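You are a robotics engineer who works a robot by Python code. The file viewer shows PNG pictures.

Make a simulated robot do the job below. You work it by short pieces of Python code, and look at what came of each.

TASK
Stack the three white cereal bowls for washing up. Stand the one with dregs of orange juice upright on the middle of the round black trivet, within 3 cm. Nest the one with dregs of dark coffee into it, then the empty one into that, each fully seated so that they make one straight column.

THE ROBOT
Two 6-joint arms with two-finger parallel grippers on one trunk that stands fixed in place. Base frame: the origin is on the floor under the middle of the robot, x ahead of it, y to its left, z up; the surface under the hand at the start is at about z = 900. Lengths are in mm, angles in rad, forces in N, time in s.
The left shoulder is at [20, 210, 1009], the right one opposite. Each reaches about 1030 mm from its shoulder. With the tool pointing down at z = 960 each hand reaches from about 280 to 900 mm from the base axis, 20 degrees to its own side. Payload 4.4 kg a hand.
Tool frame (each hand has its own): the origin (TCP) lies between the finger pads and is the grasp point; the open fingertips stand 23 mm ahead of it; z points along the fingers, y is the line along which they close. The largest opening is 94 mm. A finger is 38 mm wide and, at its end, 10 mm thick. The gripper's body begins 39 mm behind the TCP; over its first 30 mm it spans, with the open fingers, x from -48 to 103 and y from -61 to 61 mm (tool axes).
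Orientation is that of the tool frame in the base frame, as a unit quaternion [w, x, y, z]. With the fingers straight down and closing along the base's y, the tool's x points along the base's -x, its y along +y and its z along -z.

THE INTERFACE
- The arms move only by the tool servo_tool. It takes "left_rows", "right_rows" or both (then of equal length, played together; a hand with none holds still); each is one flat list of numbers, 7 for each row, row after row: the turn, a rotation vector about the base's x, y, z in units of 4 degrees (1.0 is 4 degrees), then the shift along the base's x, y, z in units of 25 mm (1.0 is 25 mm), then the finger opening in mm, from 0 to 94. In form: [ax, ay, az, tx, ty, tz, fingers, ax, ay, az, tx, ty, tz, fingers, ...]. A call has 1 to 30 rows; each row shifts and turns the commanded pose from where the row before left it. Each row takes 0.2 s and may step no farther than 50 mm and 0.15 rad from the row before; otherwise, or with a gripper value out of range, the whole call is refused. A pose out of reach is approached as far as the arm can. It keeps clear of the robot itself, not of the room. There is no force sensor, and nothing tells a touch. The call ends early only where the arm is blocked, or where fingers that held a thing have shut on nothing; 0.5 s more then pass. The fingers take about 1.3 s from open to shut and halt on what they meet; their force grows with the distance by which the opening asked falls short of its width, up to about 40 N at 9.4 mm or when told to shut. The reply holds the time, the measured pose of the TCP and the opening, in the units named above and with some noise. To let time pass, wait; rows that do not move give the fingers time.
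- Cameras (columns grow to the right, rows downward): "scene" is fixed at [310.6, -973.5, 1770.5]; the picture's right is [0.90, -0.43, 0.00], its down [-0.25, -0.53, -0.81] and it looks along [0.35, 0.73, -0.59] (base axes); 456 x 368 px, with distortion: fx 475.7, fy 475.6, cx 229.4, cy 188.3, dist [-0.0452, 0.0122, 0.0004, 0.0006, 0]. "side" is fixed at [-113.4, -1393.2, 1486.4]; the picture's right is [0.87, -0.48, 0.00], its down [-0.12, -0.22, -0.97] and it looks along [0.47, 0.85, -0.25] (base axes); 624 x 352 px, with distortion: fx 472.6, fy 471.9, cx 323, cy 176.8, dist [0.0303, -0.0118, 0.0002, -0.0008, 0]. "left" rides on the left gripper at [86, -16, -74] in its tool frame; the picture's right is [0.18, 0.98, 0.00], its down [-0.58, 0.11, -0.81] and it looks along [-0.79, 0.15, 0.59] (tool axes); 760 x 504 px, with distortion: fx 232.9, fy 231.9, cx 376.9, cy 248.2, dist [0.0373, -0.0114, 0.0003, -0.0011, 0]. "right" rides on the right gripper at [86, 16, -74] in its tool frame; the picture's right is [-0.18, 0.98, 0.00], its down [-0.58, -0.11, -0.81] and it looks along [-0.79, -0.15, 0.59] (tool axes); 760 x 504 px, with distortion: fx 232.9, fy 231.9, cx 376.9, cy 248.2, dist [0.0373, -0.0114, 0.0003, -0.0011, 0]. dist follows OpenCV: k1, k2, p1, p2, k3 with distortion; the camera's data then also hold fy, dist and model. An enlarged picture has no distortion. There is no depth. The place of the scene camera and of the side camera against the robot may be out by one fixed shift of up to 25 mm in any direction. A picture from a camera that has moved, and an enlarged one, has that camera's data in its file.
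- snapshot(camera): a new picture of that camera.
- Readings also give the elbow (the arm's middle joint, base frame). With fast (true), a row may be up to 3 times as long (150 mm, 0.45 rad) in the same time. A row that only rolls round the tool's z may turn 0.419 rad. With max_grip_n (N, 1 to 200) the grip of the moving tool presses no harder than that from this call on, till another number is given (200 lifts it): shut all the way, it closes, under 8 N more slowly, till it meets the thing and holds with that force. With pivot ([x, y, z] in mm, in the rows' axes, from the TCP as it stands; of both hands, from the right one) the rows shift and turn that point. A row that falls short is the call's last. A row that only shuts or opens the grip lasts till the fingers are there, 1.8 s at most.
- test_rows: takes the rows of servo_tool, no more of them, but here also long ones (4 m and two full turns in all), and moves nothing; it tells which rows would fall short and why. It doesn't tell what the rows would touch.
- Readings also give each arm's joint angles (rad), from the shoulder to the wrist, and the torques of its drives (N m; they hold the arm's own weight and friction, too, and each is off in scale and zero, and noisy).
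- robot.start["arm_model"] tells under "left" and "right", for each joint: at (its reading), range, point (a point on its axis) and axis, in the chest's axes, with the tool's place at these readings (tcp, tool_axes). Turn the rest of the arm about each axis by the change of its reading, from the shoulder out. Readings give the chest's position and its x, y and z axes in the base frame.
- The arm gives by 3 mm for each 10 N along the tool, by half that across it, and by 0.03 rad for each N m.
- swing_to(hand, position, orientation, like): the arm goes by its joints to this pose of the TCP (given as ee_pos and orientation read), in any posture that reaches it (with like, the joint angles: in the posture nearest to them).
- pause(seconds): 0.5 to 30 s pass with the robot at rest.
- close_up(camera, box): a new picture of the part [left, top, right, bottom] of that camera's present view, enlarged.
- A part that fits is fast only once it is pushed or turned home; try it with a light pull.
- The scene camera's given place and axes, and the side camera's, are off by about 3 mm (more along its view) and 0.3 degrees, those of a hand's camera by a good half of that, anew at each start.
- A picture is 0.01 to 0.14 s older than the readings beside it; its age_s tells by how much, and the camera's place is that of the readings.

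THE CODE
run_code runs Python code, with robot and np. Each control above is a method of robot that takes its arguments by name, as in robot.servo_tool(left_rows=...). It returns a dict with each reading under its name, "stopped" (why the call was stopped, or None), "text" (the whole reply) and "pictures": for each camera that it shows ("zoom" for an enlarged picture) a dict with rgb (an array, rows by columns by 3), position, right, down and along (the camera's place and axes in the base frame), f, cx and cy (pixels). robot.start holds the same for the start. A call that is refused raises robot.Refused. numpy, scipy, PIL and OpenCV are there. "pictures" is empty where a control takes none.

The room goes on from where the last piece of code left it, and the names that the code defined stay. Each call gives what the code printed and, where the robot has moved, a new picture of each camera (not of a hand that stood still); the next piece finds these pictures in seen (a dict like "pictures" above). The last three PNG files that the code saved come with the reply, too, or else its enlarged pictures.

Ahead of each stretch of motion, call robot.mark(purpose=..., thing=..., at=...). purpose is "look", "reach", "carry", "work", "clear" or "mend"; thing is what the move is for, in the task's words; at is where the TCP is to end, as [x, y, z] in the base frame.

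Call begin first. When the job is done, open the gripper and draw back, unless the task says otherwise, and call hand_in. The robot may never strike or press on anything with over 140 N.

Request:
begin()

```text
The code runs in /workdir/runs/start0.
time_s: 0.0
left_ee_pos: [518.6, 264.2, 1160.5]
left_orientation: [0.0, 0.0, 1.0, -0.001]
left_grip_width: 94.0
left_joint angles: [-0.253, 0.22, 0.0, 1.852, -0.365, 1.183, 0.41]
left_joint torques: [-7.11, -16.39, -0.47, -8.63, -1.25, 0.19, -0.14]
left_elbow: [157.3, 330.3, 1442.3]
right_ee_pos: [556.7, -210.5, 1165.9]
right_orientation: [0.0, 0.0, 1.0, 0.0]
right_grip_width: 94.2
right_joint angles: [-0.33, 0.321, 0.0, 1.737, -0.353, 1.222, 0.475]
right_joint torques: [-8.46, -17.83, -1.45, -9.67, -1.21, 0.18, -0.25]
right_elbow: [198.7, -300.1, 1432.2]
chest position: [-0.1, -0.2, 1008.2]
chest axes: [[1.0, 0.0, 0.0], [0.0, 1.0, 0.0], [0.0, 0.0, 1.0]]
at 0 s; pictures: scene, right, left, side
```

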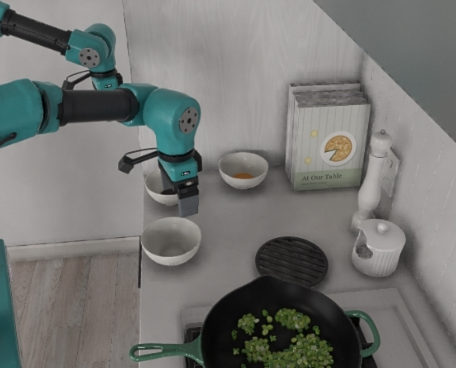

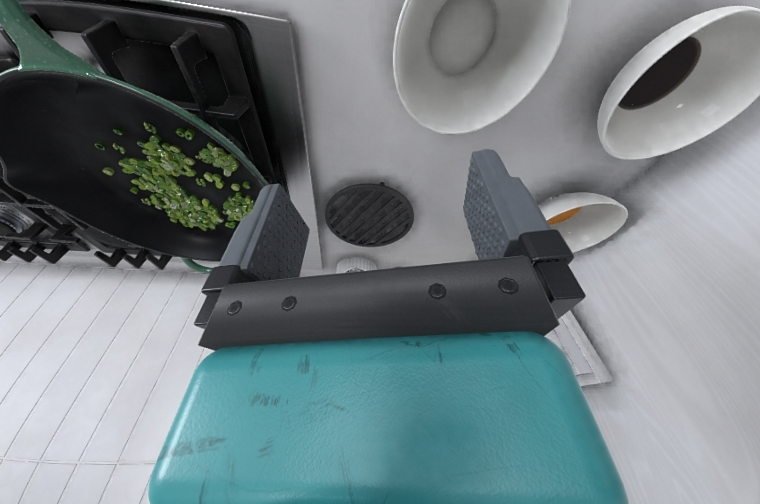

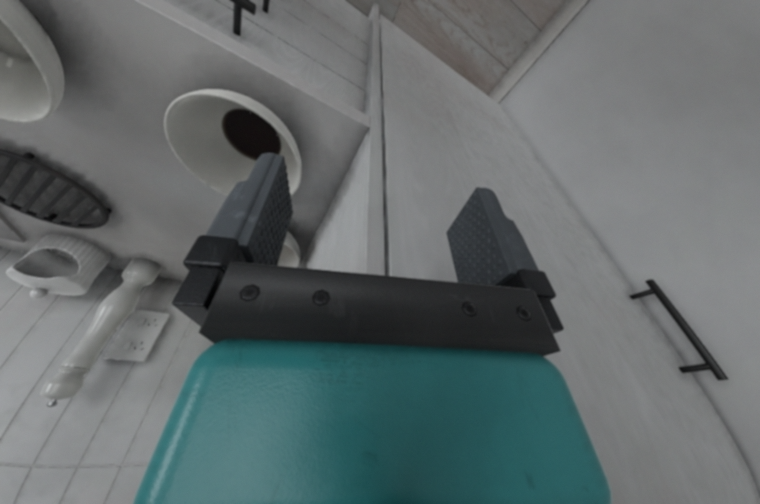

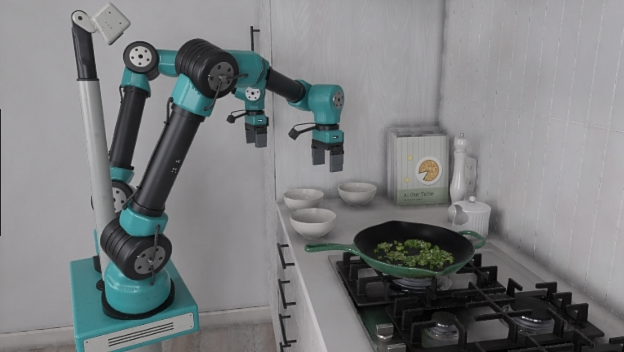

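```python
import json, pprint
from PIL import Image
print(robot.start.keys())
pprint.pprint(robot.start["arm_model"])
for k,p in robot.start["pictures"].items():
    print(k,{a:b for a,b in p.items() if a!='rgb'})
z1=robot.close_up(camera="scene",box=[125,135,285,275])
z2=robot.close_up(camera="side",box=[270,165,390,250])
z3=robot.close_up(camera="scene",box=[235,215,355,305])
for z in (z1,z2,z3):
    p=z['pictures']['zoom'];print(p['rgb'].shape,{a:b for a,b in p.items() if a!='rgb'})
```

```text
dict_keys(['stopped', 'text', 'time_s', 'left_ee_pos', 'left_orientation', 'left_grip_width', 'left_joint angles', 'left_joint torques', 'left_elbow', 'right_ee_pos', 'right_orientation', 'right_grip_width', 'right_joint angles', 'right_joint torques', 'right_elbow', 'chest position', 'chest axes', 'pictures', 'arm_model'])
{'left': {'at': [-0.2529, 0.22061, 0.0, 1.85179, -0.36512, 1.18403, 0.41085],
          'axis': [[0.0, 0.3429, 0.9394],
                   [0.2503, 0.9095, -0.332],
                   [0.0, 0.0, 0.0],
                   [0.2503, 0.9095, -0.332],
                   [-0.849, 0.371, 0.3764],
                   [0.4, 0.9165, -0.0013],
                   [-0.0002, 0.0016, 1.0]],
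          'point': [[20.0, 148.4, -167.7],
                    [20.0, 209.6, 0.0],
                    [49.7, 249.3, 131.2],
                    [157.8, 329.5, 432.4],
                    [277.5, 293.3, 423.3],
                    [519.6, 264.6, 328.4],
                    [519.6, 264.4, 258.4]],
          'range': [[-2.25147, 2.25147],
                    [-1.46608, 2.05949],
                    [0.0, 0.0],
                    [0.03491, 2.56563],
                    [-2.86234, 2.86234],
                    [-2.00713, 2.00713],
                    [-3.00197, 3.00197]],
          'slides': [False, False, False, False, False, False, False],
          'tcp': [519.6, 264.3, 151.4],
          'tool_axes': [[-1.0, 0.0007, -0.0003],
                        [0.0007, 1.0, -0.0016],
                        [0.0002, -0.0016, -1.0]]},
 'right': {'at': [-0.32934, 0.32166, 0.0, 1.73678, -0.35256, 1.22138, 0.47403],
           'axis': [[0.0, 0.3429, -0.9394],
                    [-0.3234, 0.8889, 0.3245],
                    [0.0, 0.0, 0.0],
                    [-0.3234, 0.8889, 0.3245],
                    [0.836, 0.429, -0.3422],
                    [-0.4566, 0.8897, 0.0],
                    [0.0001, 0.0, -1.0]],
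           'point': [[20.0, -148.4, -167.7],
                     [20.0, -209.6, 0.0],
                     [62.0, -241.8, 129.9],
                     [196.7, -300.6, 425.3],
                     [314.0, -256.3, 420.9],
                     [556.8, -211.1, 334.7],
                     [556.8, -211.1, 264.7]],
           'range': [[-2.25147, 2.25147],
                     [-1.46608, 2.05949],
                     [0.0, 0.0],
                     [0.03491, 2.56563],
                     [-2.86234, 2.86234],
                     [-2.00713, 2.00713],
                     [-3.00197, 3.00197]],
           'slides': [False, False, False, False, False, False, False],
           'tcp': [556.8, -211.1, 157.7],
           'tool_axes': [[-1.0, 0.0, -0.0001],
                         [0.0, 1.0, 0.0],
                         [0.0001, 0.0, -1.0]]}}
scene {'position': array([ 310.6, -973.5, 1770.5]), 'right': array([ 0.9028, -0.43  ,  0.    ]), 'down': array([-0.2519, -0.5288, -0.8105]), 'along': array([ 0.3485,  0.7317, -0.5858]), 'f': 475.7, 'cx': 229.4, 'cy': 188.3, 'fy': 475.6, 'dist': array([-0.0452,  0.0122,  0.0004,  0.0006,  0.    ]), 'model': 'radial', 'age_s': 0.109}
right {'position': array([ 469.7, -195. , 1241.6]), 'right': array([1.830e-01, 9.831e-01, 1.000e-04]), 'down': array([ 0.5816, -0.1083,  0.8063]), 'along': array([ 0.7926, -0.1475, -0.5916]), 'f': 232.9, 'cx': 376.9, 'cy': 248.2, 'fy': 231.9, 'dist': array([ 0.0373, -0.0114,  0.0003, -0.0011,  0.    ]), 'model': 'radial', 'age_s': 0.034}
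left {'position': array([ 431.3,  248.1, 1235.5]), 'right': array([-0.1836,  0.983 , -0.0025]), 'down': array([0.582 , 0.1108, 0.8056]), 'along': array([ 0.7922,  0.1465, -0.5924]), 'f': 232.9, 'cx': 376.9, 'cy': 248.2, 'fy': 231.9, 'dist': array([ 0.0373, -0.0114,  0.0003, -0.0011,  0.    ]), 'model': 'radial', 'age_s': 0.039}
side {'position': array([ -113.4, -1393.2,  1486.4]), 'right': array([ 0.8748, -0.4845,  0.    ]), 'down': array([-0.1227, -0.2216, -0.9674]), 'along': array([ 0.4687,  0.8463, -0.2533]), 'f': 472.6, 'cx': 323.0, 'cy': 176.8, 'fy': 471.9, 'dist': array([ 0.0303, -0.0118,  0.0002, -0.0008,  0.    ]), 'model': 'radial', 'age_s': 0.06}
(373, 456, 3) {'position': array([ 310.6, -973.5, 1770.5]), 'right': array([ 0.9028, -0.43  ,  0.    ]), 'down': array([-0.2519, -0.5288, -0.8105]), 'along': array([ 0.3485,  0.7317, -0.5858]), 'f': 1261.3, 'cx': 293.0, 'cy': 141.8, 'age_s': 0.109}
(350, 624, 3) {'position': array([ -113.4, -1393.2,  1486.4]), 'right': array([ 0.8748, -0.4845,  0.    ]), 'down': array([-0.1227, -0.2216, -0.9674]), 'along': array([ 0.4687,  0.8463, -0.2533]), 'f': 1945.9, 'cx': 282.9, 'cy': 48.4, 'age_s': 0.06}
(373, 456, 3) {'position': array([ 310.6, -973.5, 1770.5]), 'right': array([ 0.9028, -0.43  ,  0.    ]), 'down': array([-0.2519, -0.5288, -0.8105]), 'along': array([ 0.3485,  0.7317, -0.5858]), 'f': 1798.5, 'cx': -21.4, 'cy': -86.0, 'age_s': 0.109}
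at 0 s; pictures: 002_zoom.png, 003_zoom.png, 004_zoom.png
```

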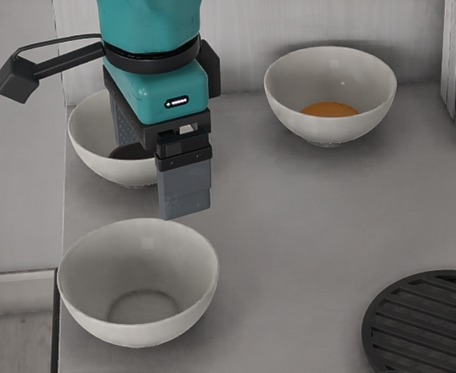

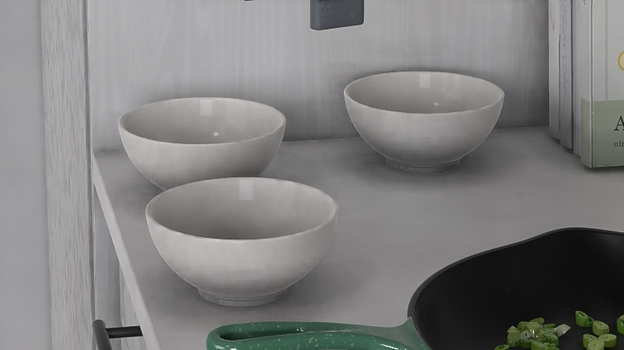

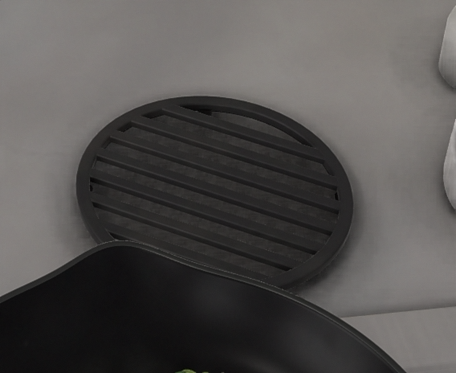

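```python
import cv2
from scipy.optimize import least_squares
from scipy.spatial.transform import Rotation as Rot
def proj(p,X):
    X=np.atleast_2d(np.array(X,float))-p['position']
    x=X@p['right']/(X@p['along']); y=X@p['down']/(X@p['along'])
    if 'dist' in p and p['dist'] is not None:
        k1,k2,p1,p2,k3=p['dist']; r2=x*x+y*y
        s=1+k1*r2+k2*r2*r2+k3*r2**3
        x,y=x*s+2*p1*x*y+p2*(r2+2*x*x), y*s+p1*(r2+2*y*y)+2*p2*x*y
    return np.c_[p['cx']+p['f']*x,p['cy']+p.get('fy',p['f'])*y]
def ray(p,uv):
    uv=np.atleast_2d(np.array(uv,float))
    K=np.array([[p['f'],0,p['cx']],[0,p.get('fy',p['f']),p['cy']],[0,0,1]])
    d=np.array(p['dist']) if 'dist' in p else np.zeros(5)
    n=cv2.undistortPointsIter(uv.reshape(-1,1,2),K,d,None,None,(3,100,1e-9)).reshape(-1,2)
    r=n[:,:1]*p['right']+n[:,1:]*p['down']+p['along']
    return r/np.linalg.norm(r,axis=1,keepdims=True)
def onz(p,uv,z):
    r=ray(p,uv); t=(z-p['position'][2])/r[:,2]
    return p['position']+r*t[:,None]
def zoom(cam,box):
    return robot.close_up(camera=cam,box=box)['pictures']['zoom']
def save(name,rgb,s=1):
    im=Image.fromarray(np.asarray(rgb).astype(np.uint8))
    if s!=1: im=im.resize((int(im.width*s),int(im.height*s)),Image.BICUBIC)
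    im.save(name)
Z={}
Z['sc_o']=zoom('scene',[205,140,281,202])
Z['sc_e']=zoom('scene',[132,209,208,271])
Z['sc_c']=zoom('scene',[130,150,206,212])
for k in ('sc_o','sc_e','sc_c'): save(k+'.png',Z[k]['rgb'],2)
```

```text
at 0 s; pictures: sc_o.png, sc_e.png, sc_c.png
```

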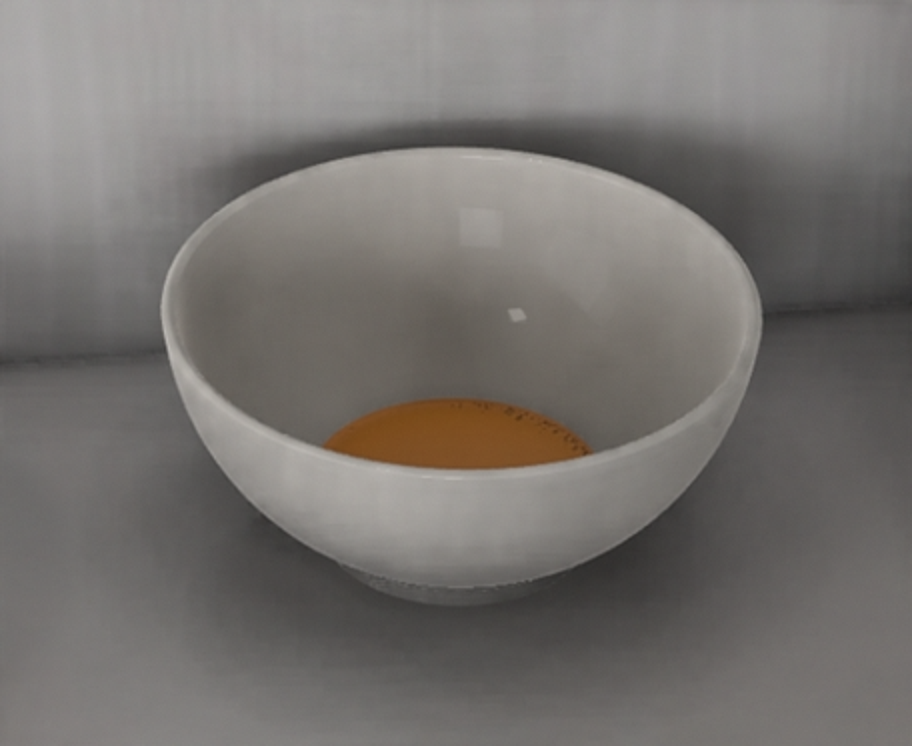

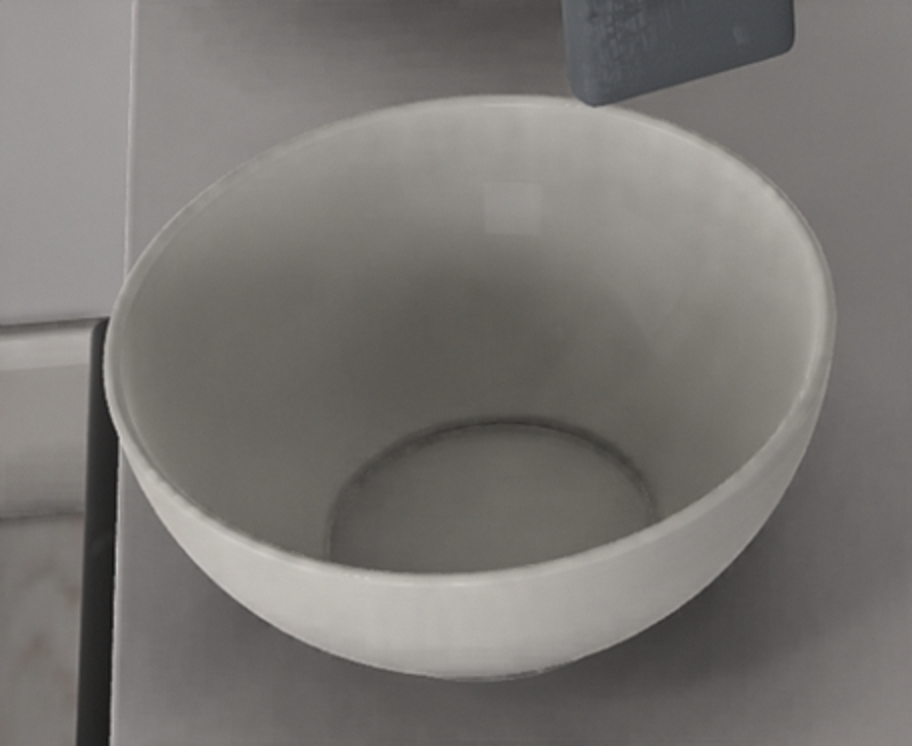

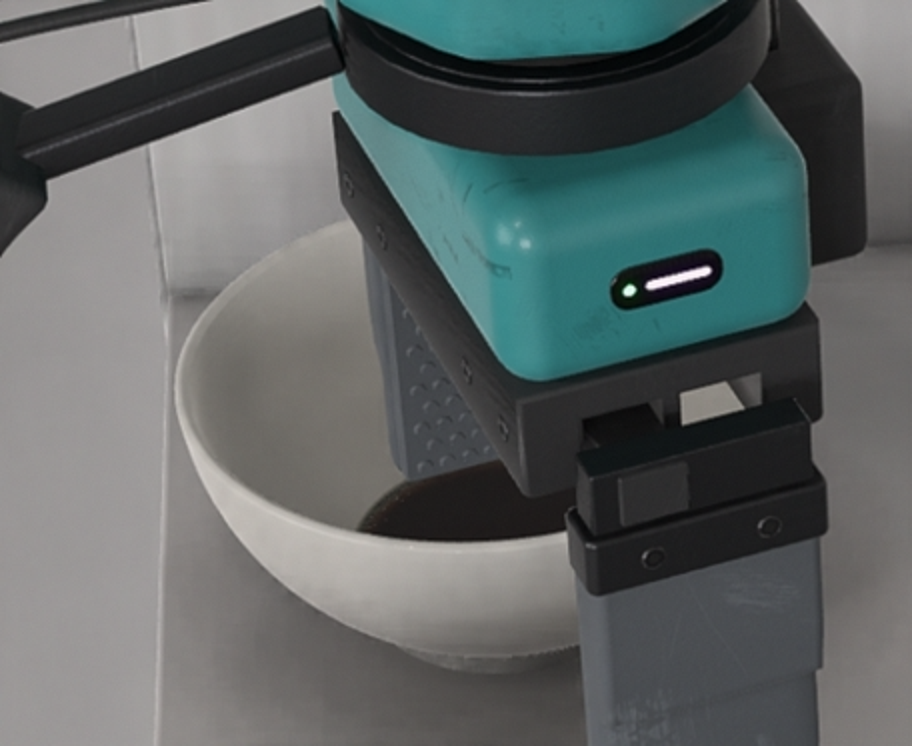

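```python
Z['r_e']=zoom('right',[380,0,600,145])
Z['r_c']=zoom('right',[560,0,760,170])
Z['r_t']=zoom('right',[300,165,440,260])
for k in ('r_e','r_c','r_t'): save(k+'.png',Z[k]['rgb'],1); print({a:b for a,b in Z[k].items() if a!='rgb'})
```

```text
{'position': array([ 469.7, -195. , 1241.6]), 'right': array([1.830e-01, 9.831e-01, 1.000e-04]), 'down': array([ 0.5816, -0.1083,  0.8063]), 'along': array([ 0.7926, -0.1475, -0.5916]), 'f': 823.9, 'cx': -11.2, 'cy': 860.9, 'age_s': 0.034}
{'position': array([ 469.7, -195. , 1241.6]), 'right': array([1.830e-01, 9.831e-01, 1.000e-04]), 'down': array([ 0.5816, -0.1083,  0.8063]), 'along': array([ 0.7926, -0.1475, -0.5916]), 'f': 622.1, 'cx': -351.9, 'cy': 708.8, 'age_s': 0.034}
{'position': array([ 469.7, -195. , 1241.6]), 'right': array([1.830e-01, 9.831e-01, 1.000e-04]), 'down': array([ 0.5816, -0.1083,  0.8063]), 'along': array([ 0.7926, -0.1475, -0.5916]), 'f': 1237.4, 'cx': 415.9, 'cy': 441.7, 'age_s': 0.034}
at 0 s; pictures: r_e.png, r_c.png, r_t.png
```

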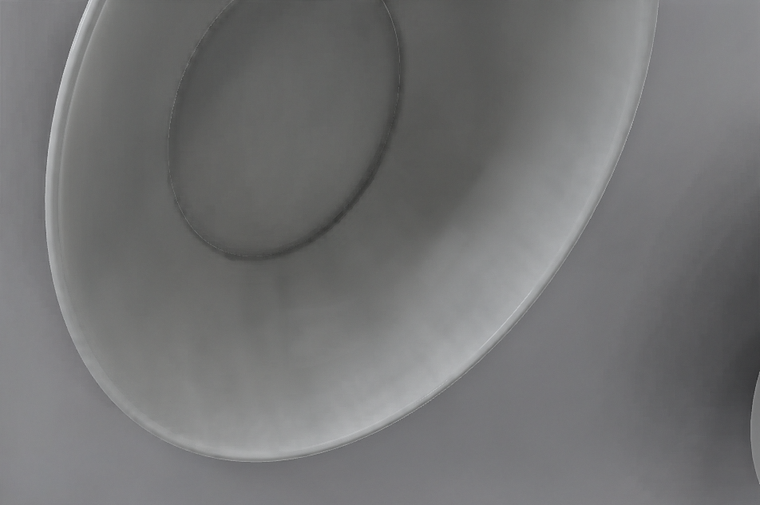

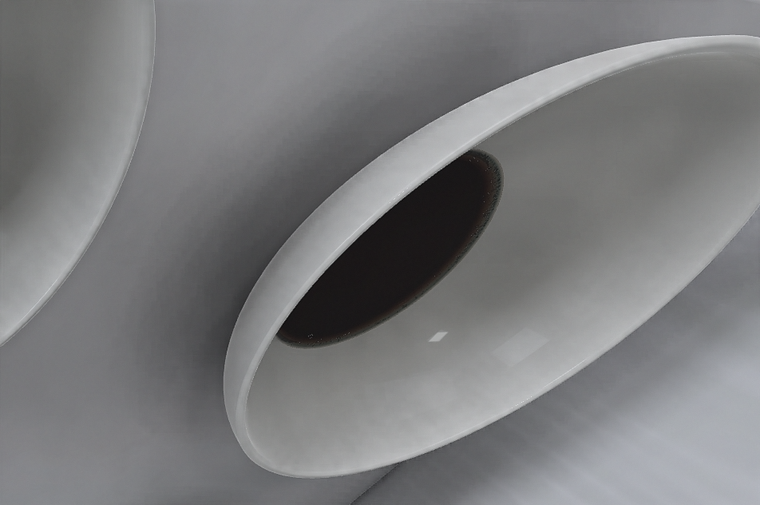

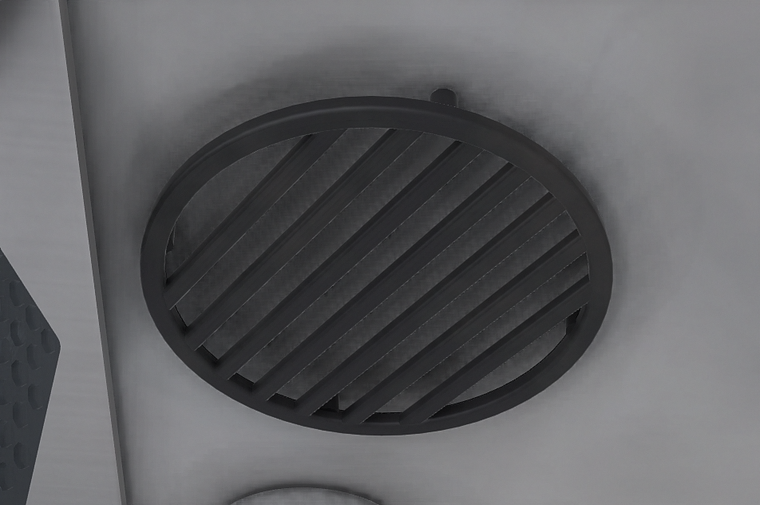

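```python
Z['l_c']=zoom('left',[145,80,325,200])
Z['r_o']=zoom('right',[515,180,645,265])
Z['si_all']=zoom('side',[276,178,382,242])
for k in ('l_c','r_o'): save(k+'.png',Z[k]['rgb'],1)
save('si_all.png',Z['si_all']['rgb'],2)
```

```text
at 0 s; pictures: l_c.png, r_o.png, si_all.png
```

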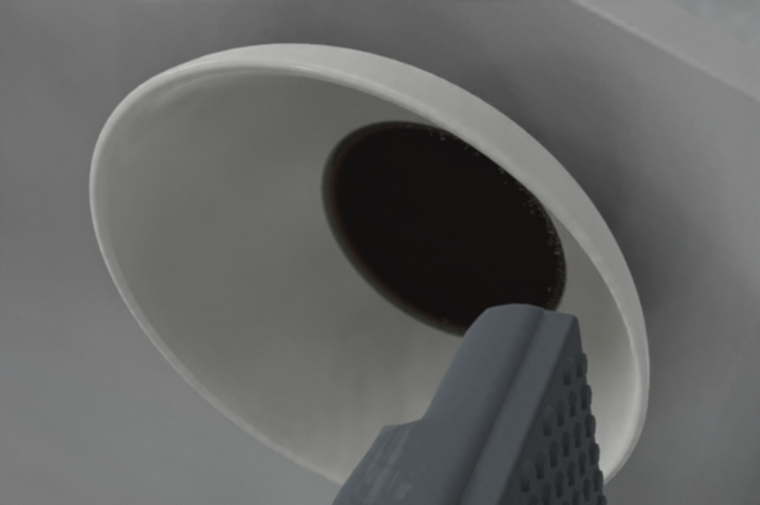

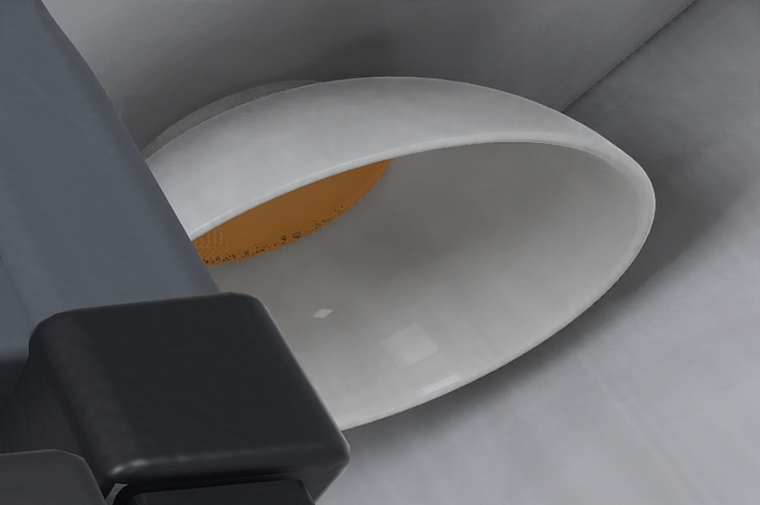

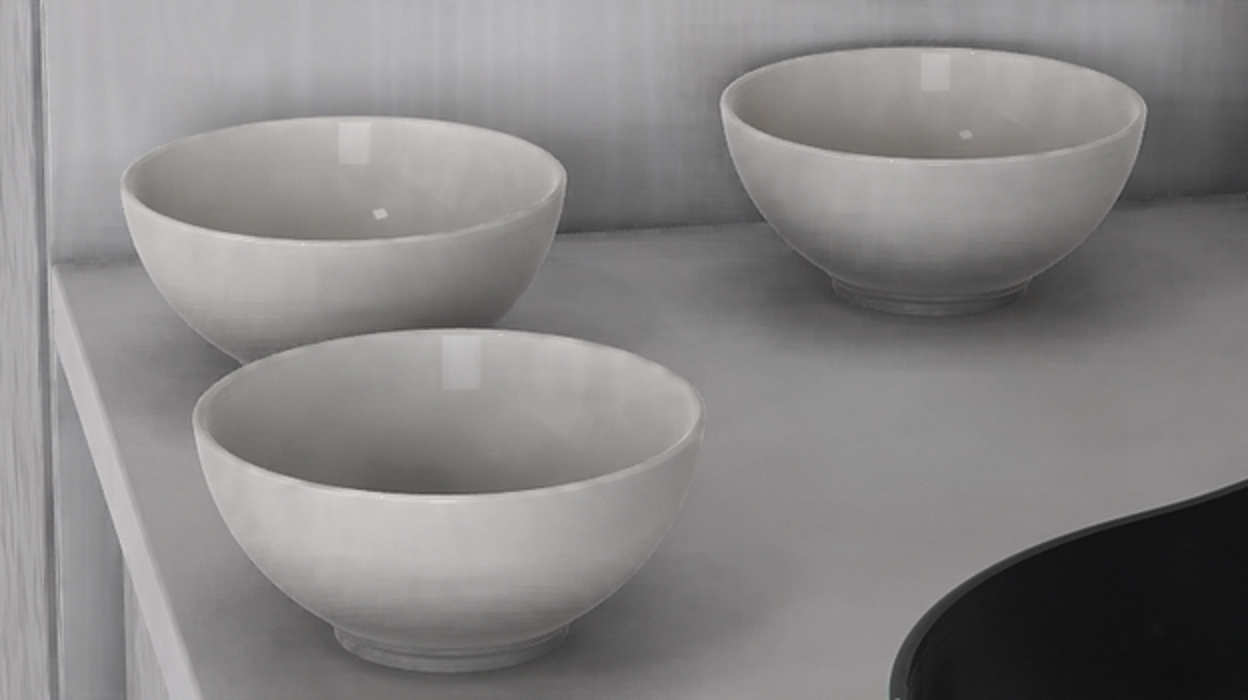

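```python
Z['l_t']=zoom('left',[0,140,135,235])
Z['l_e']=zoom('left',[0,0,170,130])
Z['sc_t']=zoom('scene',[250,228,334,296])
for k in ('l_t','l_e'): save(k+'.png',Z[k]['rgb'],1)
save('sc_t.png',Z['sc_t']['rgb'],2)
```

```text
at 0 s; pictures: l_t.png, l_e.png, sc_t.png
```

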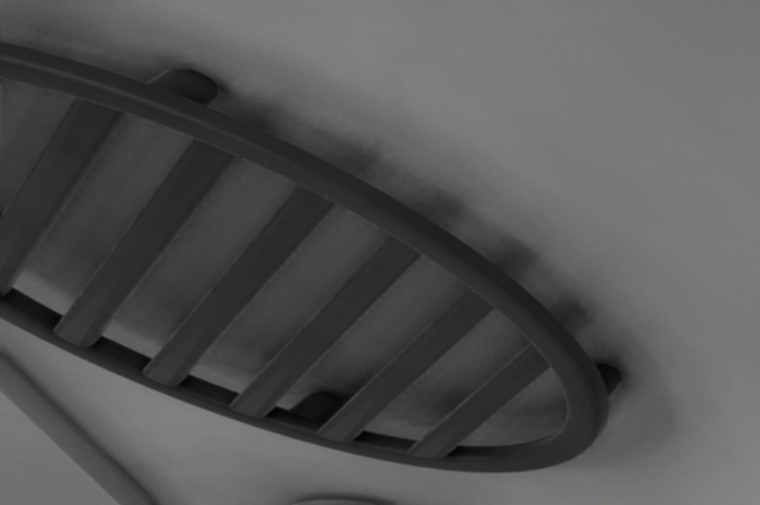

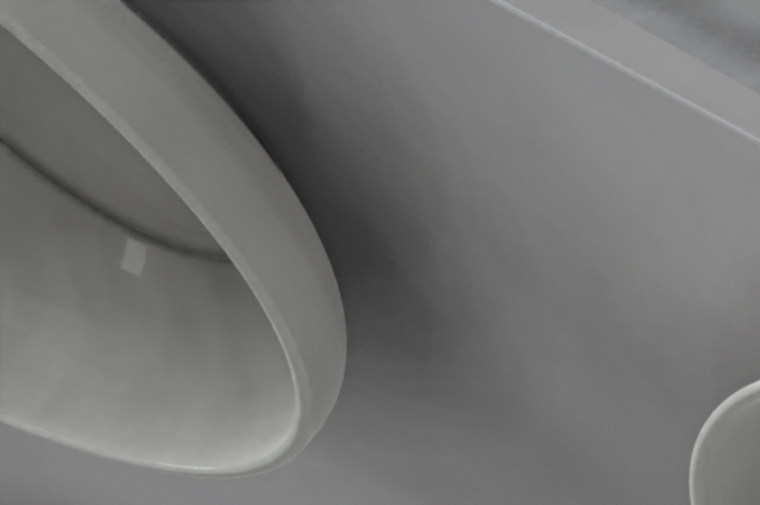

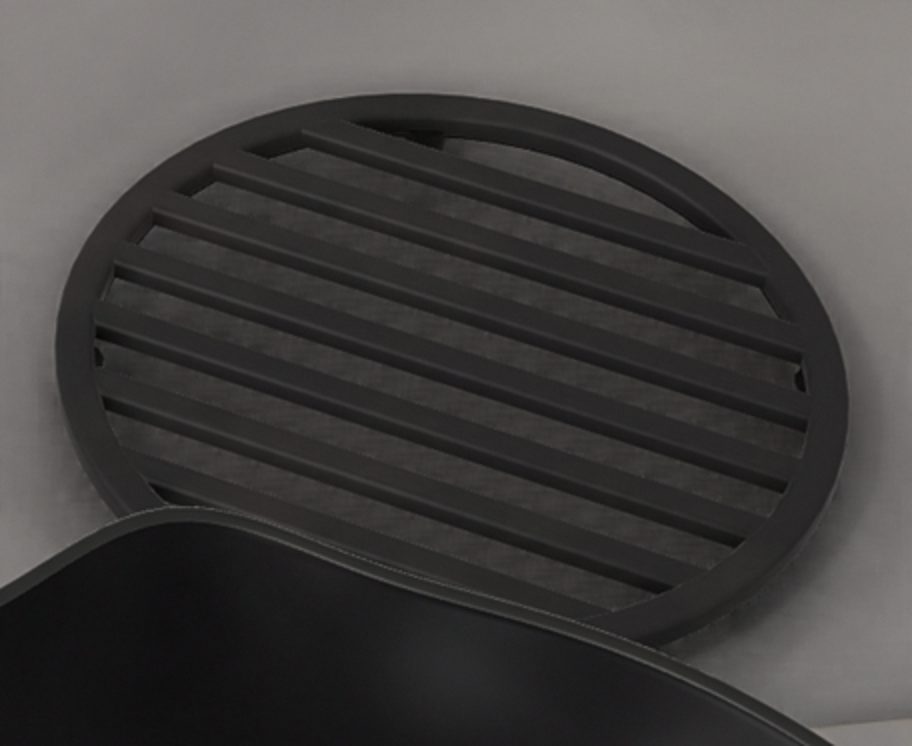

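```python
def s2(pts): return (np.array(pts,float)+.5)/2-.5
obs=[ # cam, key, bowl, outer pts, inner pts
('scene','sc_o','o',s2([(162,310),(175,258),(215,212),(280,174),(360,153),(450,147),(540,155),(620,175),(700,214),(748,268),(762,315)]),s2([(325,446),(400,464),(460,469),(530,466),(592,453)])),
('scene','sc_e','e',s2([(104,370),(112,310),(150,240),(220,178),(300,134),(400,103),(500,94),(660,118),(740,158),(805,222),(835,310)]),s2([(328,560),(400,571),(480,572),(570,555),(655,522)])),
('scene','sc_c','c',s2([(176,385),(190,330),(240,275),(310,233)]),s2([(360,531),(450,541),(560,533)])),
('right','r_e','e',[(77,0),(57,100),(45,210),(55,295),(85,365),(140,425),(200,455),(260,462),(340,447),(430,400),(520,320),(590,215),(635,110),(659,10)],[]),
('right','r_c','c',[(270,472),(320,478),(400,463),(500,418),(600,357),(700,272),(755,210)],[(278,335),(330,265),(400,200),(470,150),(560,95)]),
('left','l_c','c',[(90,190),(100,250),(135,320),(190,385),(260,440),(335,482),(105,125)],[(430,120),(500,168),(550,215)]),
('right','r_o','o',[(655,205),(640,250),(590,305),(520,352),(440,397),(345,429)],[(192,240),(280,195),(390,159),(480,141),(560,145)]),
('side','si_all','c',s2([(121,185),(140,157),(200,133),(280,120),(360,116),(450,122),(520,139),(560,163),(567,182)]),s2([(250,235),(340,240),(430,235)])),
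('side','si_all','o',s2([(720,103),(740,77),(800,56),(900,46),(1000,50),(1080,65),(1135,90),(1147,110)]),s2([(850,153),(940,159),(1030,155)])),
('side','si_all','e',s2([(192,417),(215,382),(280,351),(370,332),(450,328),(550,335),(630,352),(690,385),(706,415)]),s2([(350,488),(440,494),(540,487)])),
('left','l_e','e',[(0,420),(80,450),(160,471),(230,477)],[(0,25),(100,112),(200,222),(232,260),(280,340)]),
]
TH=np.linspace(0,2*np.pi,1440,endpoint=False)
def ringdist(o,r,c,R,n=None):
    # signed distance of rays to circle centreline (positive = passes outside)
    if n is None: U=np.c_[np.cos(TH),np.sin(TH),0*TH]; n=np.array([0,0,1.])
    else:
        n=np.array(n)/np.linalg.norm(n); a=np.cross([0,1,0],n); a/=np.linalg.norm(a); b=np.cross(n,a)
        U=np.cos(TH)[:,None]*a+np.sin(TH)[:,None]*b
    P=c+R*U-o
    d2=(P*P).sum(1)[None]-(r@P.T)**2
    i=d2.argmin(1); k=np.arange(len(r))
    a_,b_,c_=d2[k,i-1],d2[k,i],d2[k,(i+1)%len(TH)]
    m=b_-(a_-c_)**2/(8*(a_-2*b_+c_)+1e-12)
    d=np.sqrt(np.maximum(m,0))
    t=((c-o)@n)/(r@n); Q=o+r*t[:,None]
    return d*np.sign(np.linalg.norm(Q-c,axis=1)-R)
cams=['scene','side','left','right']
def unpack(x):
    B={'o':x[0:2],'c':x[2:4],'e':x[4:6]}
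    return B,x[6],x[7],x[8],x[9:12],{c:x[12+6*i:18+6*i] for i,c in enumerate(cams)}
def corr(p,cam,x):
    B,z,R,t,sh,E=unpack(x)
    q=dict(p); M=Rot.from_rotvec(E[cam][3:]).as_matrix()
    q['position']=p['position']+E[cam][:3]+(sh if cam in('scene','side') else 0)
    for a in('right','down','along'): q[a]=M@p[a]
    return q
def res(x):
    B,z,R,t,sh,E=unpack(x); out=[]
    for cam,k,b,po,pi in obs:
        q=corr(Z[k],cam,x); c=np.r_[B[b],z]
        if len(po): out.append((ringdist(q['position'],ray(q,po),c,R)-t)/.4)
        if len(pi): out.append((ringdist(q['position'],ray(q,pi),c,R)+t)/.4)
    out.append(sh/14); out.append([(t-2.2)/.7])
    for c in cams:
        s=1 if c in('scene','side') else .6
        out.append(E[c][:3]/(2.5*s)); out.append(E[c][3:]/(.004*s))
    return np.concatenate(out)
x0=np.zeros(36); x0[:9]=[790,100,560,100,530,-100,965,72,2.2]
f=least_squares(res,x0,x_scale=np.r_[np.ones(12),np.tile([1,1,1,.002,.002,.002],4)])
XF=f.x; np.set_printoptions(precision=3,suppress=True,linewidth=150)
pprint.pprint(unpack(XF)); print(np.sqrt(np.mean(f.fun**2)))
print(np.sqrt(np.diag(np.linalg.inv(f.jac.T@f.jac)))[:12])
```

```text
({'c': array([635.727, 108.013]),
  'e': array([ 555.994, -119.909]),
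  'o': array([858.483,  88.953])},
 np.float64(966.4909502507853),
 np.float64(73.32793956188588),
 np.float64(1.774592427062894),
 array([  4.946,   1.206, -19.3  ]),
 {'left': array([-0.638,  0.546,  0.242,  0.001, -0.001, -0.001]),
  'right': array([ 0.612, -0.51 , -0.028,  0.002, -0.001, -0.003]),
  'scene': array([-2.085, -0.65 ,  0.171, -0.004,  0.001,  0.006]),
  'side': array([ 2.382,  0.93 , -1.076,  0.004,  0.001,  0.002])})
0.829153718083788
[1.936 1.358 1.377 1.223 1.233 1.203 1.522 0.262 0.162 3.19  4.143 2.872]
at 0 s; pictures: none, as the robot has not moved
```

```python
B,zr,Rr,tt,sh,E=unpack(XF)
q=corr(Z['si_all'],'side',XF)
def prof(q,c,pts):
    # envelope: for each z the greatest radius that keeps inside all silhouette rays
    r=ray(q,pts); out=[]
    for z in np.arange(896,968,3.):
        P=q['position']+r*((z-q['position'][2])/r[:,2])[:,None]
        out.append((z,np.linalg.norm(P[:,:2]-c,axis=1).min()))
    return np.array(out)
pe=prof(q,B['e'],s2([(192,417),(200,460),(215,500),(240,545),(280,590),(334,625),(335,635),(345,652),(400,669),(450,673),(520,664),(565,640),(706,415),(698,460),(680,505),(655,548),(615,592),(570,623)]))
po=prof(q,B['o'],s2([(720,103),(727,145),(745,190),(775,230),(805,258),(832,277),(834,292),(870,309),(930,317),(990,310),(1026,292),(1030,278),(1070,250),(1105,213),(1130,170),(1147,110)]))
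print(np.c_[pe,po[:,1]])
# trivet: outer top edge on far sides
tob=[('scene','sc_t',s2([(55,345),(70,275),(120,205),(200,145),(300,106),(420,93),(540,108),(660,152),(760,220),(825,305),(848,395)])),
('right','r_t',[(140,270),(155,325),(200,378),(280,419),(380,435),(470,423),(550,386),(600,328),(612,280)]),
('left','l_t',[(0,318),(100,366),(220,414),(340,450),(450,470),(520,471),(580,453)])]
def rt(x):
    return np.concatenate([ringdist(corr(Z[k],c,XF)['position'],ray(corr(Z[k],c,XF),p),x[:3],x[3]) for c,k,p in tob])
g=least_squares(rt,[800,-280,915,85]); print(g.x,g.fun)
TR=g.x
sc=corr(robot.start['pictures']['scene'],'scene',XF); si=corr(robot.start['pictures']['side'],'side',XF)
print('wall', onz(q,s2([(60,266),(600,231),(1200,196)]),900))
print('edge', onz(q,s2([(55,266),(200,700)]),900))
```

```text
[[896.     26.217  24.899]
 [899.     33.591  32.782]
 [902.     34.563  34.724]
 [905.     35.777  35.702]
 [908.     38.487  38.521]
 [911.     42.407  42.918]
 [914.     47.238  46.77 ]
 [917.     50.902  50.417]
 [920.     53.563  52.866]
 [923.     56.722  56.154]
 [926.     60.319  58.718]
 [929.     61.184  61.773]
 [932.     62.951  62.762]
 [935.     64.977  65.241]
 [938.     67.587  66.883]
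 [941.     67.89   69.22 ]
 [944.     69.078  70.226]
 [947.     70.296  70.55 ]
 [950.     72.426  72.315]
 [953.     72.797  72.679]
 [956.     73.081  74.169]
 [959.     74.108  77.018]
 [962.     76.052  77.016]
 [965.     75.213  75.337]]
[ 811.186 -275.121  917.371   88.915] [ 1.296  0.374 -1.172 -1.368 -0.78  -0.557 -0.588 -0.632 -0.203  0.156  0.319 -0.282 -0.827 -0.913 -1.237 -1.009 -0.735  0.135  0.666  1.     1.603
  1.241  1.188  1.077  1.049  0.779  0.489]
wall [[ 596.42   261.391  900.   ]
 [ 787.604  202.929  900.   ]
 [1006.769  130.848  900.   ]]
edge [[ 594.842  262.278  900.   ]
 [ 467.329 -134.923  900.   ]]
at 0 s; pictures: none, as the robot has not moved
```

```python
Z['sc_r']=zoom('scene',[230,70,456,368])
Z['si_r']=zoom('side',[295,110,515,290])
Z['si_h']=zoom('side',[215,60,365,185])
for k in ('sc_r','si_r','si_h'): save(k+'.png',Z[k]['rgb'],2)
```

```text
at 0 s; pictures: sc_r.png, si_r.png, si_h.png
```

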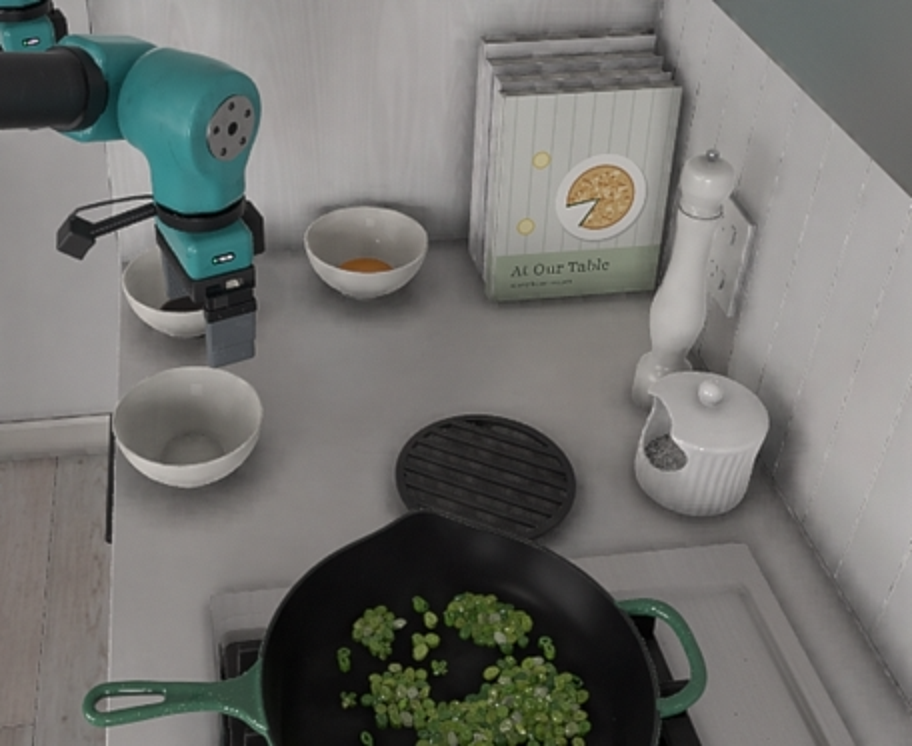

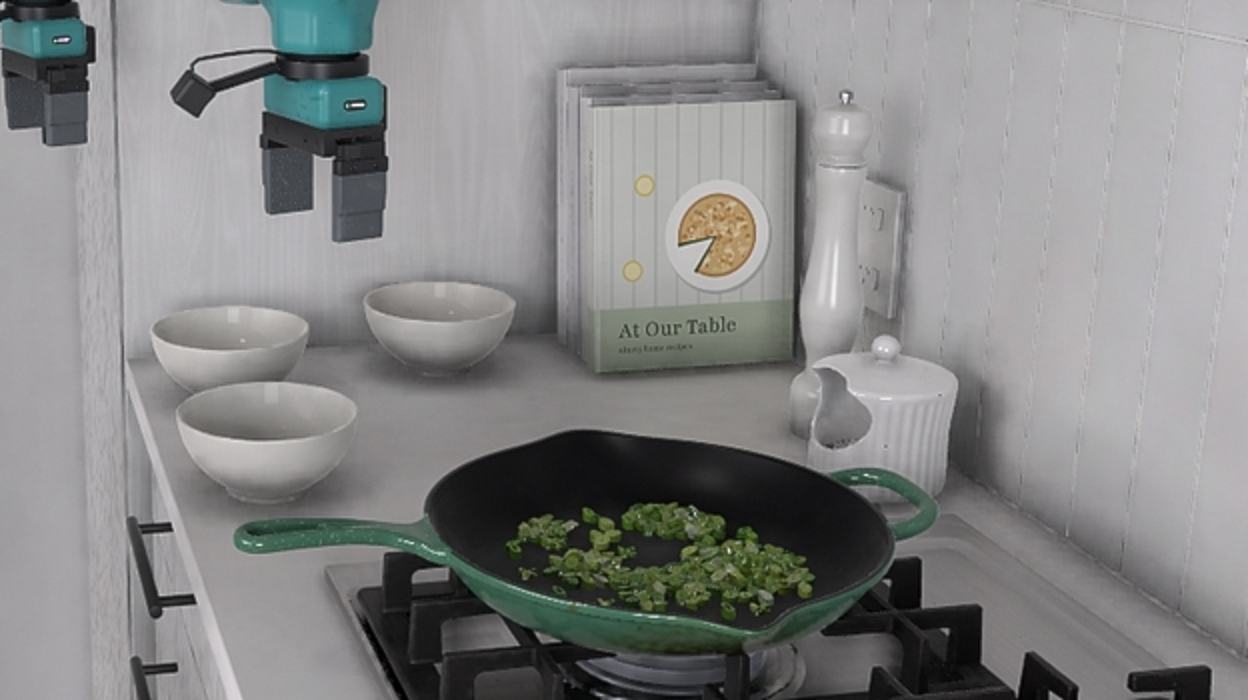

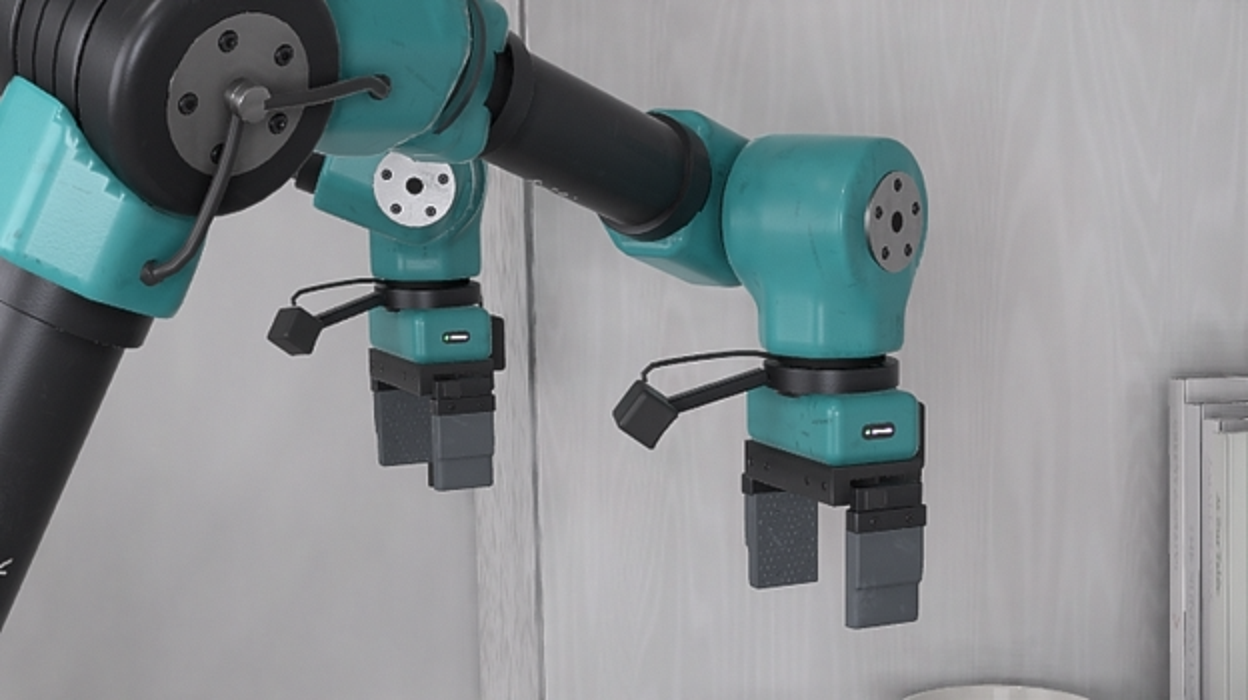

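```python
def fitc(ob,x0):
    def r(x): return np.concatenate([ringdist(corr(Z[k],c,XF)['position'],ray(corr(Z[k],c,XF),p),x[:3],x[3]) for c,k,p in ob])
    g=least_squares(r,x0); return g.x,np.std(g.fun)
print('floor',fitc([('right','r_e',[(232,0),(190,58),(169,140),(180,215),(215,250),(255,259),(320,235),(375,170),(400,90),(398,35)]),('scene','sc_e',s2([(330,540),(350,480),(410,437),(500,420),(580,432),(635,468),(657,515)])),('left','l_e',[(0,140),(70,195),(140,237),(200,256)])],[556,-120,910,35]))
print('coffee',fitc([('right','r_c',[(280,338),(305,348),(370,330),(440,282),(490,220),(503,180),(490,155)]),('left','l_c',[(400,121),(350,133),(322,185),(340,250),(390,303),(450,334),(566,280),(560,240)]),('scene','sc_c',s2([(358,528),(375,500),(405,483)]))],[636,108,915,38]))
print('juice',fitc([('right','r_o',[(215,267),(280,248),(340,215),(380,183),(391,162)]),('scene','sc_o',s2([(325,445),(370,414),(450,398),(530,409),(595,451)]))],[858,89,915,38]))
qq=corr(Z['r_e'],'right',XF)
for z in(966.5,960,950):
    P=onz(qq,[(45,210),(52,210),(59,210),(66,210)],z); print(z,np.linalg.norm(P[:,:2]-B['e'],axis=1))
def tri(*a):
    A=np.zeros((3,3));b=np.zeros(3)
    for p,uv in a:
        r=ray(p,uv)[0];M=np.eye(3)-np.outer(r,r);A+=M;b+=M@p['position']
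    return np.linalg.solve(A,b)
a=corr(Z['sc_r'],'scene',XF);b=corr(Z['si_r'],'side',XF)
print('spout',tri((a,s2([(420,510)])),(b,s2([(580,430)]))))
print('salt knob',tri((a,s2([(711,392)])),(b,s2([(886,348)]))))
print('mill top',tri((a,s2([(712,155)])),(b,s2([(846,97)]))))
print('book top corner',tri((a,s2([(505,97)])),(b,s2([(594,107)]))),'bottom',tri((a,s2([(497,301)])),(b,s2([(595,372)]))))
print('pan handle',tri((a,s2([(84,705)])),(b,s2([(235,535)]))))
h=corr(Z['si_h'],'side',XF); e_=corr(Z['sc_e'],'scene',XF)
print('finger tip corners',tri((e_,s2([(588,106)])),(h,s2([(851,629)]))),tri((e_,s2([(795,49)])),(h,s2([(918,622)]))))
Z['r_e2']=zoom('right',[385,20,455,110])
Z['si_e']=zoom('side',[284,203,344,241])
save('a.png',Z['r_e2']['rgb']);save('b.png',Z['si_e']['rgb'],2)
```

```text
floor (array([ 556.592, -119.609,  909.549,   34.528]), np.float64(0.3457795147752875))
coffee (array([635.857, 108.475, 913.342,  37.754]), np.float64(0.27665483472713154))
juice (array([859.968,  90.422, 912.718,  37.698]), np.float64(0.4040146143140138))
966.5 [74.56  72.664 70.767 68.871]
960 [74.348 72.411 70.474 68.538]
950 [74.109 72.112 70.117 68.123]
spout [ 685.25  -365.086 1005.703]
salt knob [1003.124 -357.198 1017.953]
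mill top [1055.062 -242.035 1204.635]
book top corner [ 989.15    17.896 1162.421] bottom [984.985  -8.786 900.774]
pan handle [ 368.475 -435.037 1013.592]
finger tip corners [ 536.911 -267.738 1144.174] [ 574.699 -268.761 1143.775]
at 0 s; pictures: a.png, b.png
```

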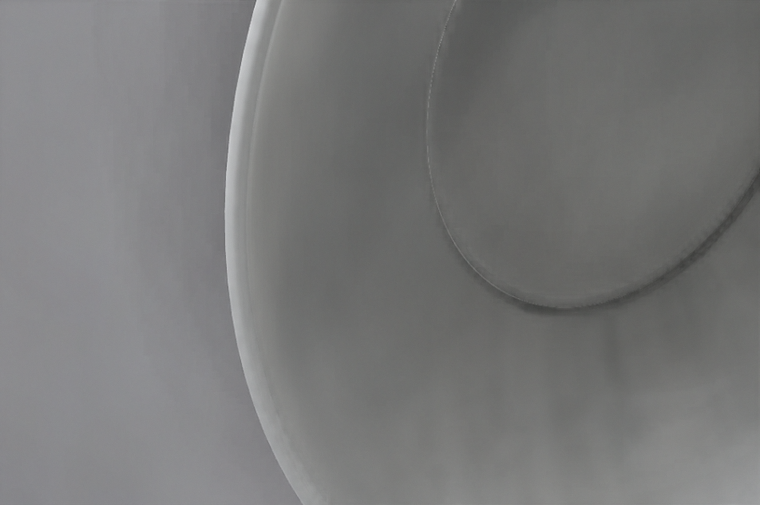

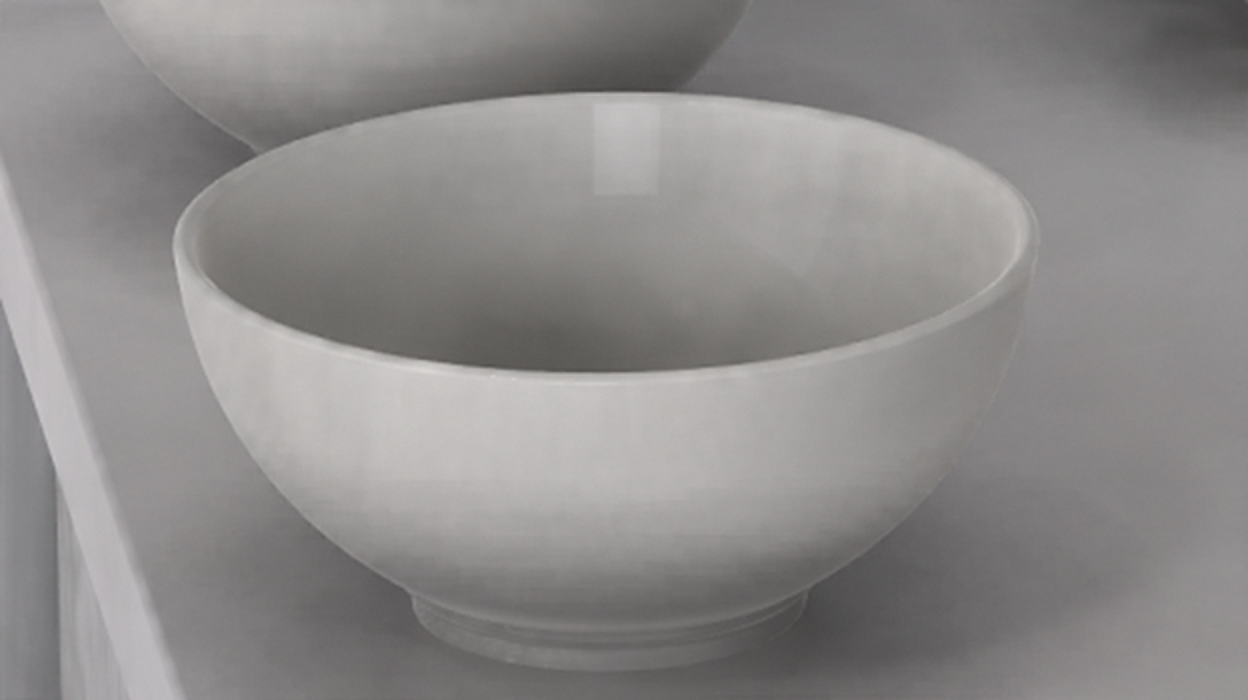

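```python
from scipy.spatial.transform import Slerp
from scipy.interpolate import CubicSpline, BSpline
def q2R(q): return Rot.from_quat([q[1],q[2],q[3],q[0]])
def grip_pose(c,ztop,phi,alpha,depth,rmid=72.1):
    ph,al=np.radians([phi,alpha]); u=np.array([np.cos(ph),np.sin(ph),0]); up=np.array([0,0,1.])
    z=-u*np.sin(al)-up*np.cos(al); y=-(u*np.cos(al)-up*np.sin(al)); x=np.cross(y,z)
    p=np.r_[c[:2],ztop-2]+rmid*u+z*((depth-2)/np.cos(al)-23)
    return p,Rot.from_matrix(np.c_[x,y,z])
CMD={'p':np.array(robot.start['right_ee_pos'],float),'R':q2R(robot.start['right_orientation']),'g':94.}
def ease(n,a=.3):
    t=np.linspace(0,1,2001); v=np.clip(np.minimum(t,1-t)/a,0,1); v=np.sin(v*np.pi/2)**1.5
    s=np.cumsum(v); s=(s-s[0])/(s[-1]-s[0]); return np.interp(np.arange(1,n+1)/n,t,s)
def plan(ctrl,R1,g1,n,rot=(0,1),gr=(0,1),a=.3):
    P=np.array([CMD['p']]+[np.array(c,float) for c in ctrl]); k=min(3,len(P)-1)
    kn=np.r_[np.zeros(k),np.linspace(0,1,len(P)-k+1),np.ones(k)]
    C=BSpline(kn,P,k)(np.linspace(0,1,1000)); L=np.r_[0,np.cumsum(np.linalg.norm(np.diff(C,axis=0),axis=1))]
    s=ease(n,a); pos=np.c_[[np.interp(s*L[-1],L,C[:,i]) for i in range(3)]].T
    w=np.clip((s-rot[0])/(rot[1]-rot[0]),0,1)
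    if rot!=(0,1): w=.5*w+.5*w*w*(3-2*w)
    d=(R1*CMD['R'].inv()).as_rotvec()
    Rs=[Rot.from_rotvec(d*x)*CMD['R'] for x in w]
    gs=CMD['g']+(g1-CMD['g'])*np.clip((s-gr[0])/(gr[1]-gr[0]),0,1)
    return list(zip(pos,Rs,gs))
def rows_of(path):
    p,R=CMD['p'],CMD['R']; out=[]
    for p1,R1,g in path:
        out+=list(np.degrees((R1*R.inv()).as_rotvec())/4)+list((p1-p)/25)+[g]; p,R=p1,R1
    return [float(x) for x in out]
LOG=[]
def go(path,**kw):
    r=robot.servo_tool(right_rows=rows_of(path),**kw)
    CMD.update(p=np.array(path[-1][0]),R=path[-1][1],g=float(path[-1][2])); LOG.append(r)
    print('t',r['time_s'],'stopped',r['stopped'],'pos',r['right_ee_pos'],'err',np.array(r['right_ee_pos'])-CMD['p'],'rot err',np.degrees((q2R(r['right_orientation'])*CMD['R'].inv()).as_rotvec()),'grip',r['right_grip_width'],'torques',r['right_joint torques'])
    return r
def check(path):
    a=np.array(rows_of(path)).reshape(-1,7)
    print('max step',np.linalg.norm(a[:,3:6],axis=1).max()*25,np.radians(np.linalg.norm(a[:,:3],axis=1).max()*4))
    print(robot.test_rows(right_rows=rows_of(path))['text'])
pg,Rg=grip_pose(B['o'],968,-150,12,18)
pre=pg-Rg.apply([0,0,42])
path=plan([pre+[-60,-50,95],pre-Rg.apply([0,0,45]),pre],Rg,36,14,gr=(0,.8))
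check(path)
pt,Rt=grip_pose(TR[:2],985.5,-180,12,18)
pc,Rc=grip_pose(B['c'],968,-140,11,14)
pe_,Re=grip_pose(B['e'],968,-170,11,14)
check([(pre,Rg,36),(pg,Rg,36),(pt,Rt,36),(pc,Rc,36),(pt+[0,0,25],Rt,36),(pe_,Re,36),(pt+[0,0,120],Rt,36)])
print(pre,pg,pt)
```

```text
max step 38.03019779184271 0.10376001793902992
every row is in reach
max step 378.303332844594 1.066021113460696
every row is in reach
[ 787.285   47.846 1013.58 ] [794.847  52.212 972.497] [ 737.705 -275.121  989.997]
at 0 s; pictures: scene, side
```

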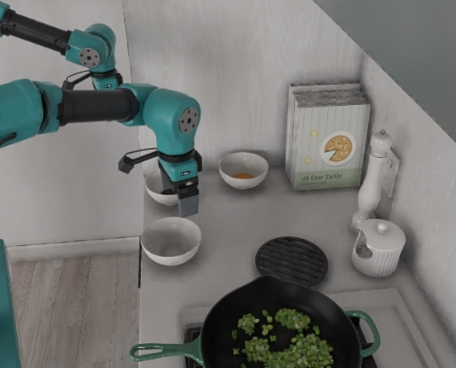

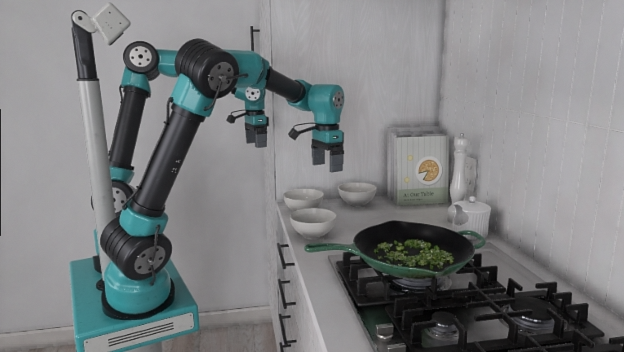

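```python
robot.mark(purpose="reach",thing="bowl with dregs of orange juice",at=[float(v) for v in pg])
r=go(path)
```

```text
t 3.3 stopped None pos [786.8, 47.4, 1014.5] err [-0.485 -0.446  0.92 ] rot err [ 0.105 -0.161  0.011] grip 36.4 torques [-13.47, -34.84, -1.19, -9.59, -1.34, -0.21, -0.3]
at 3 s; pictures: scene, right, side
```

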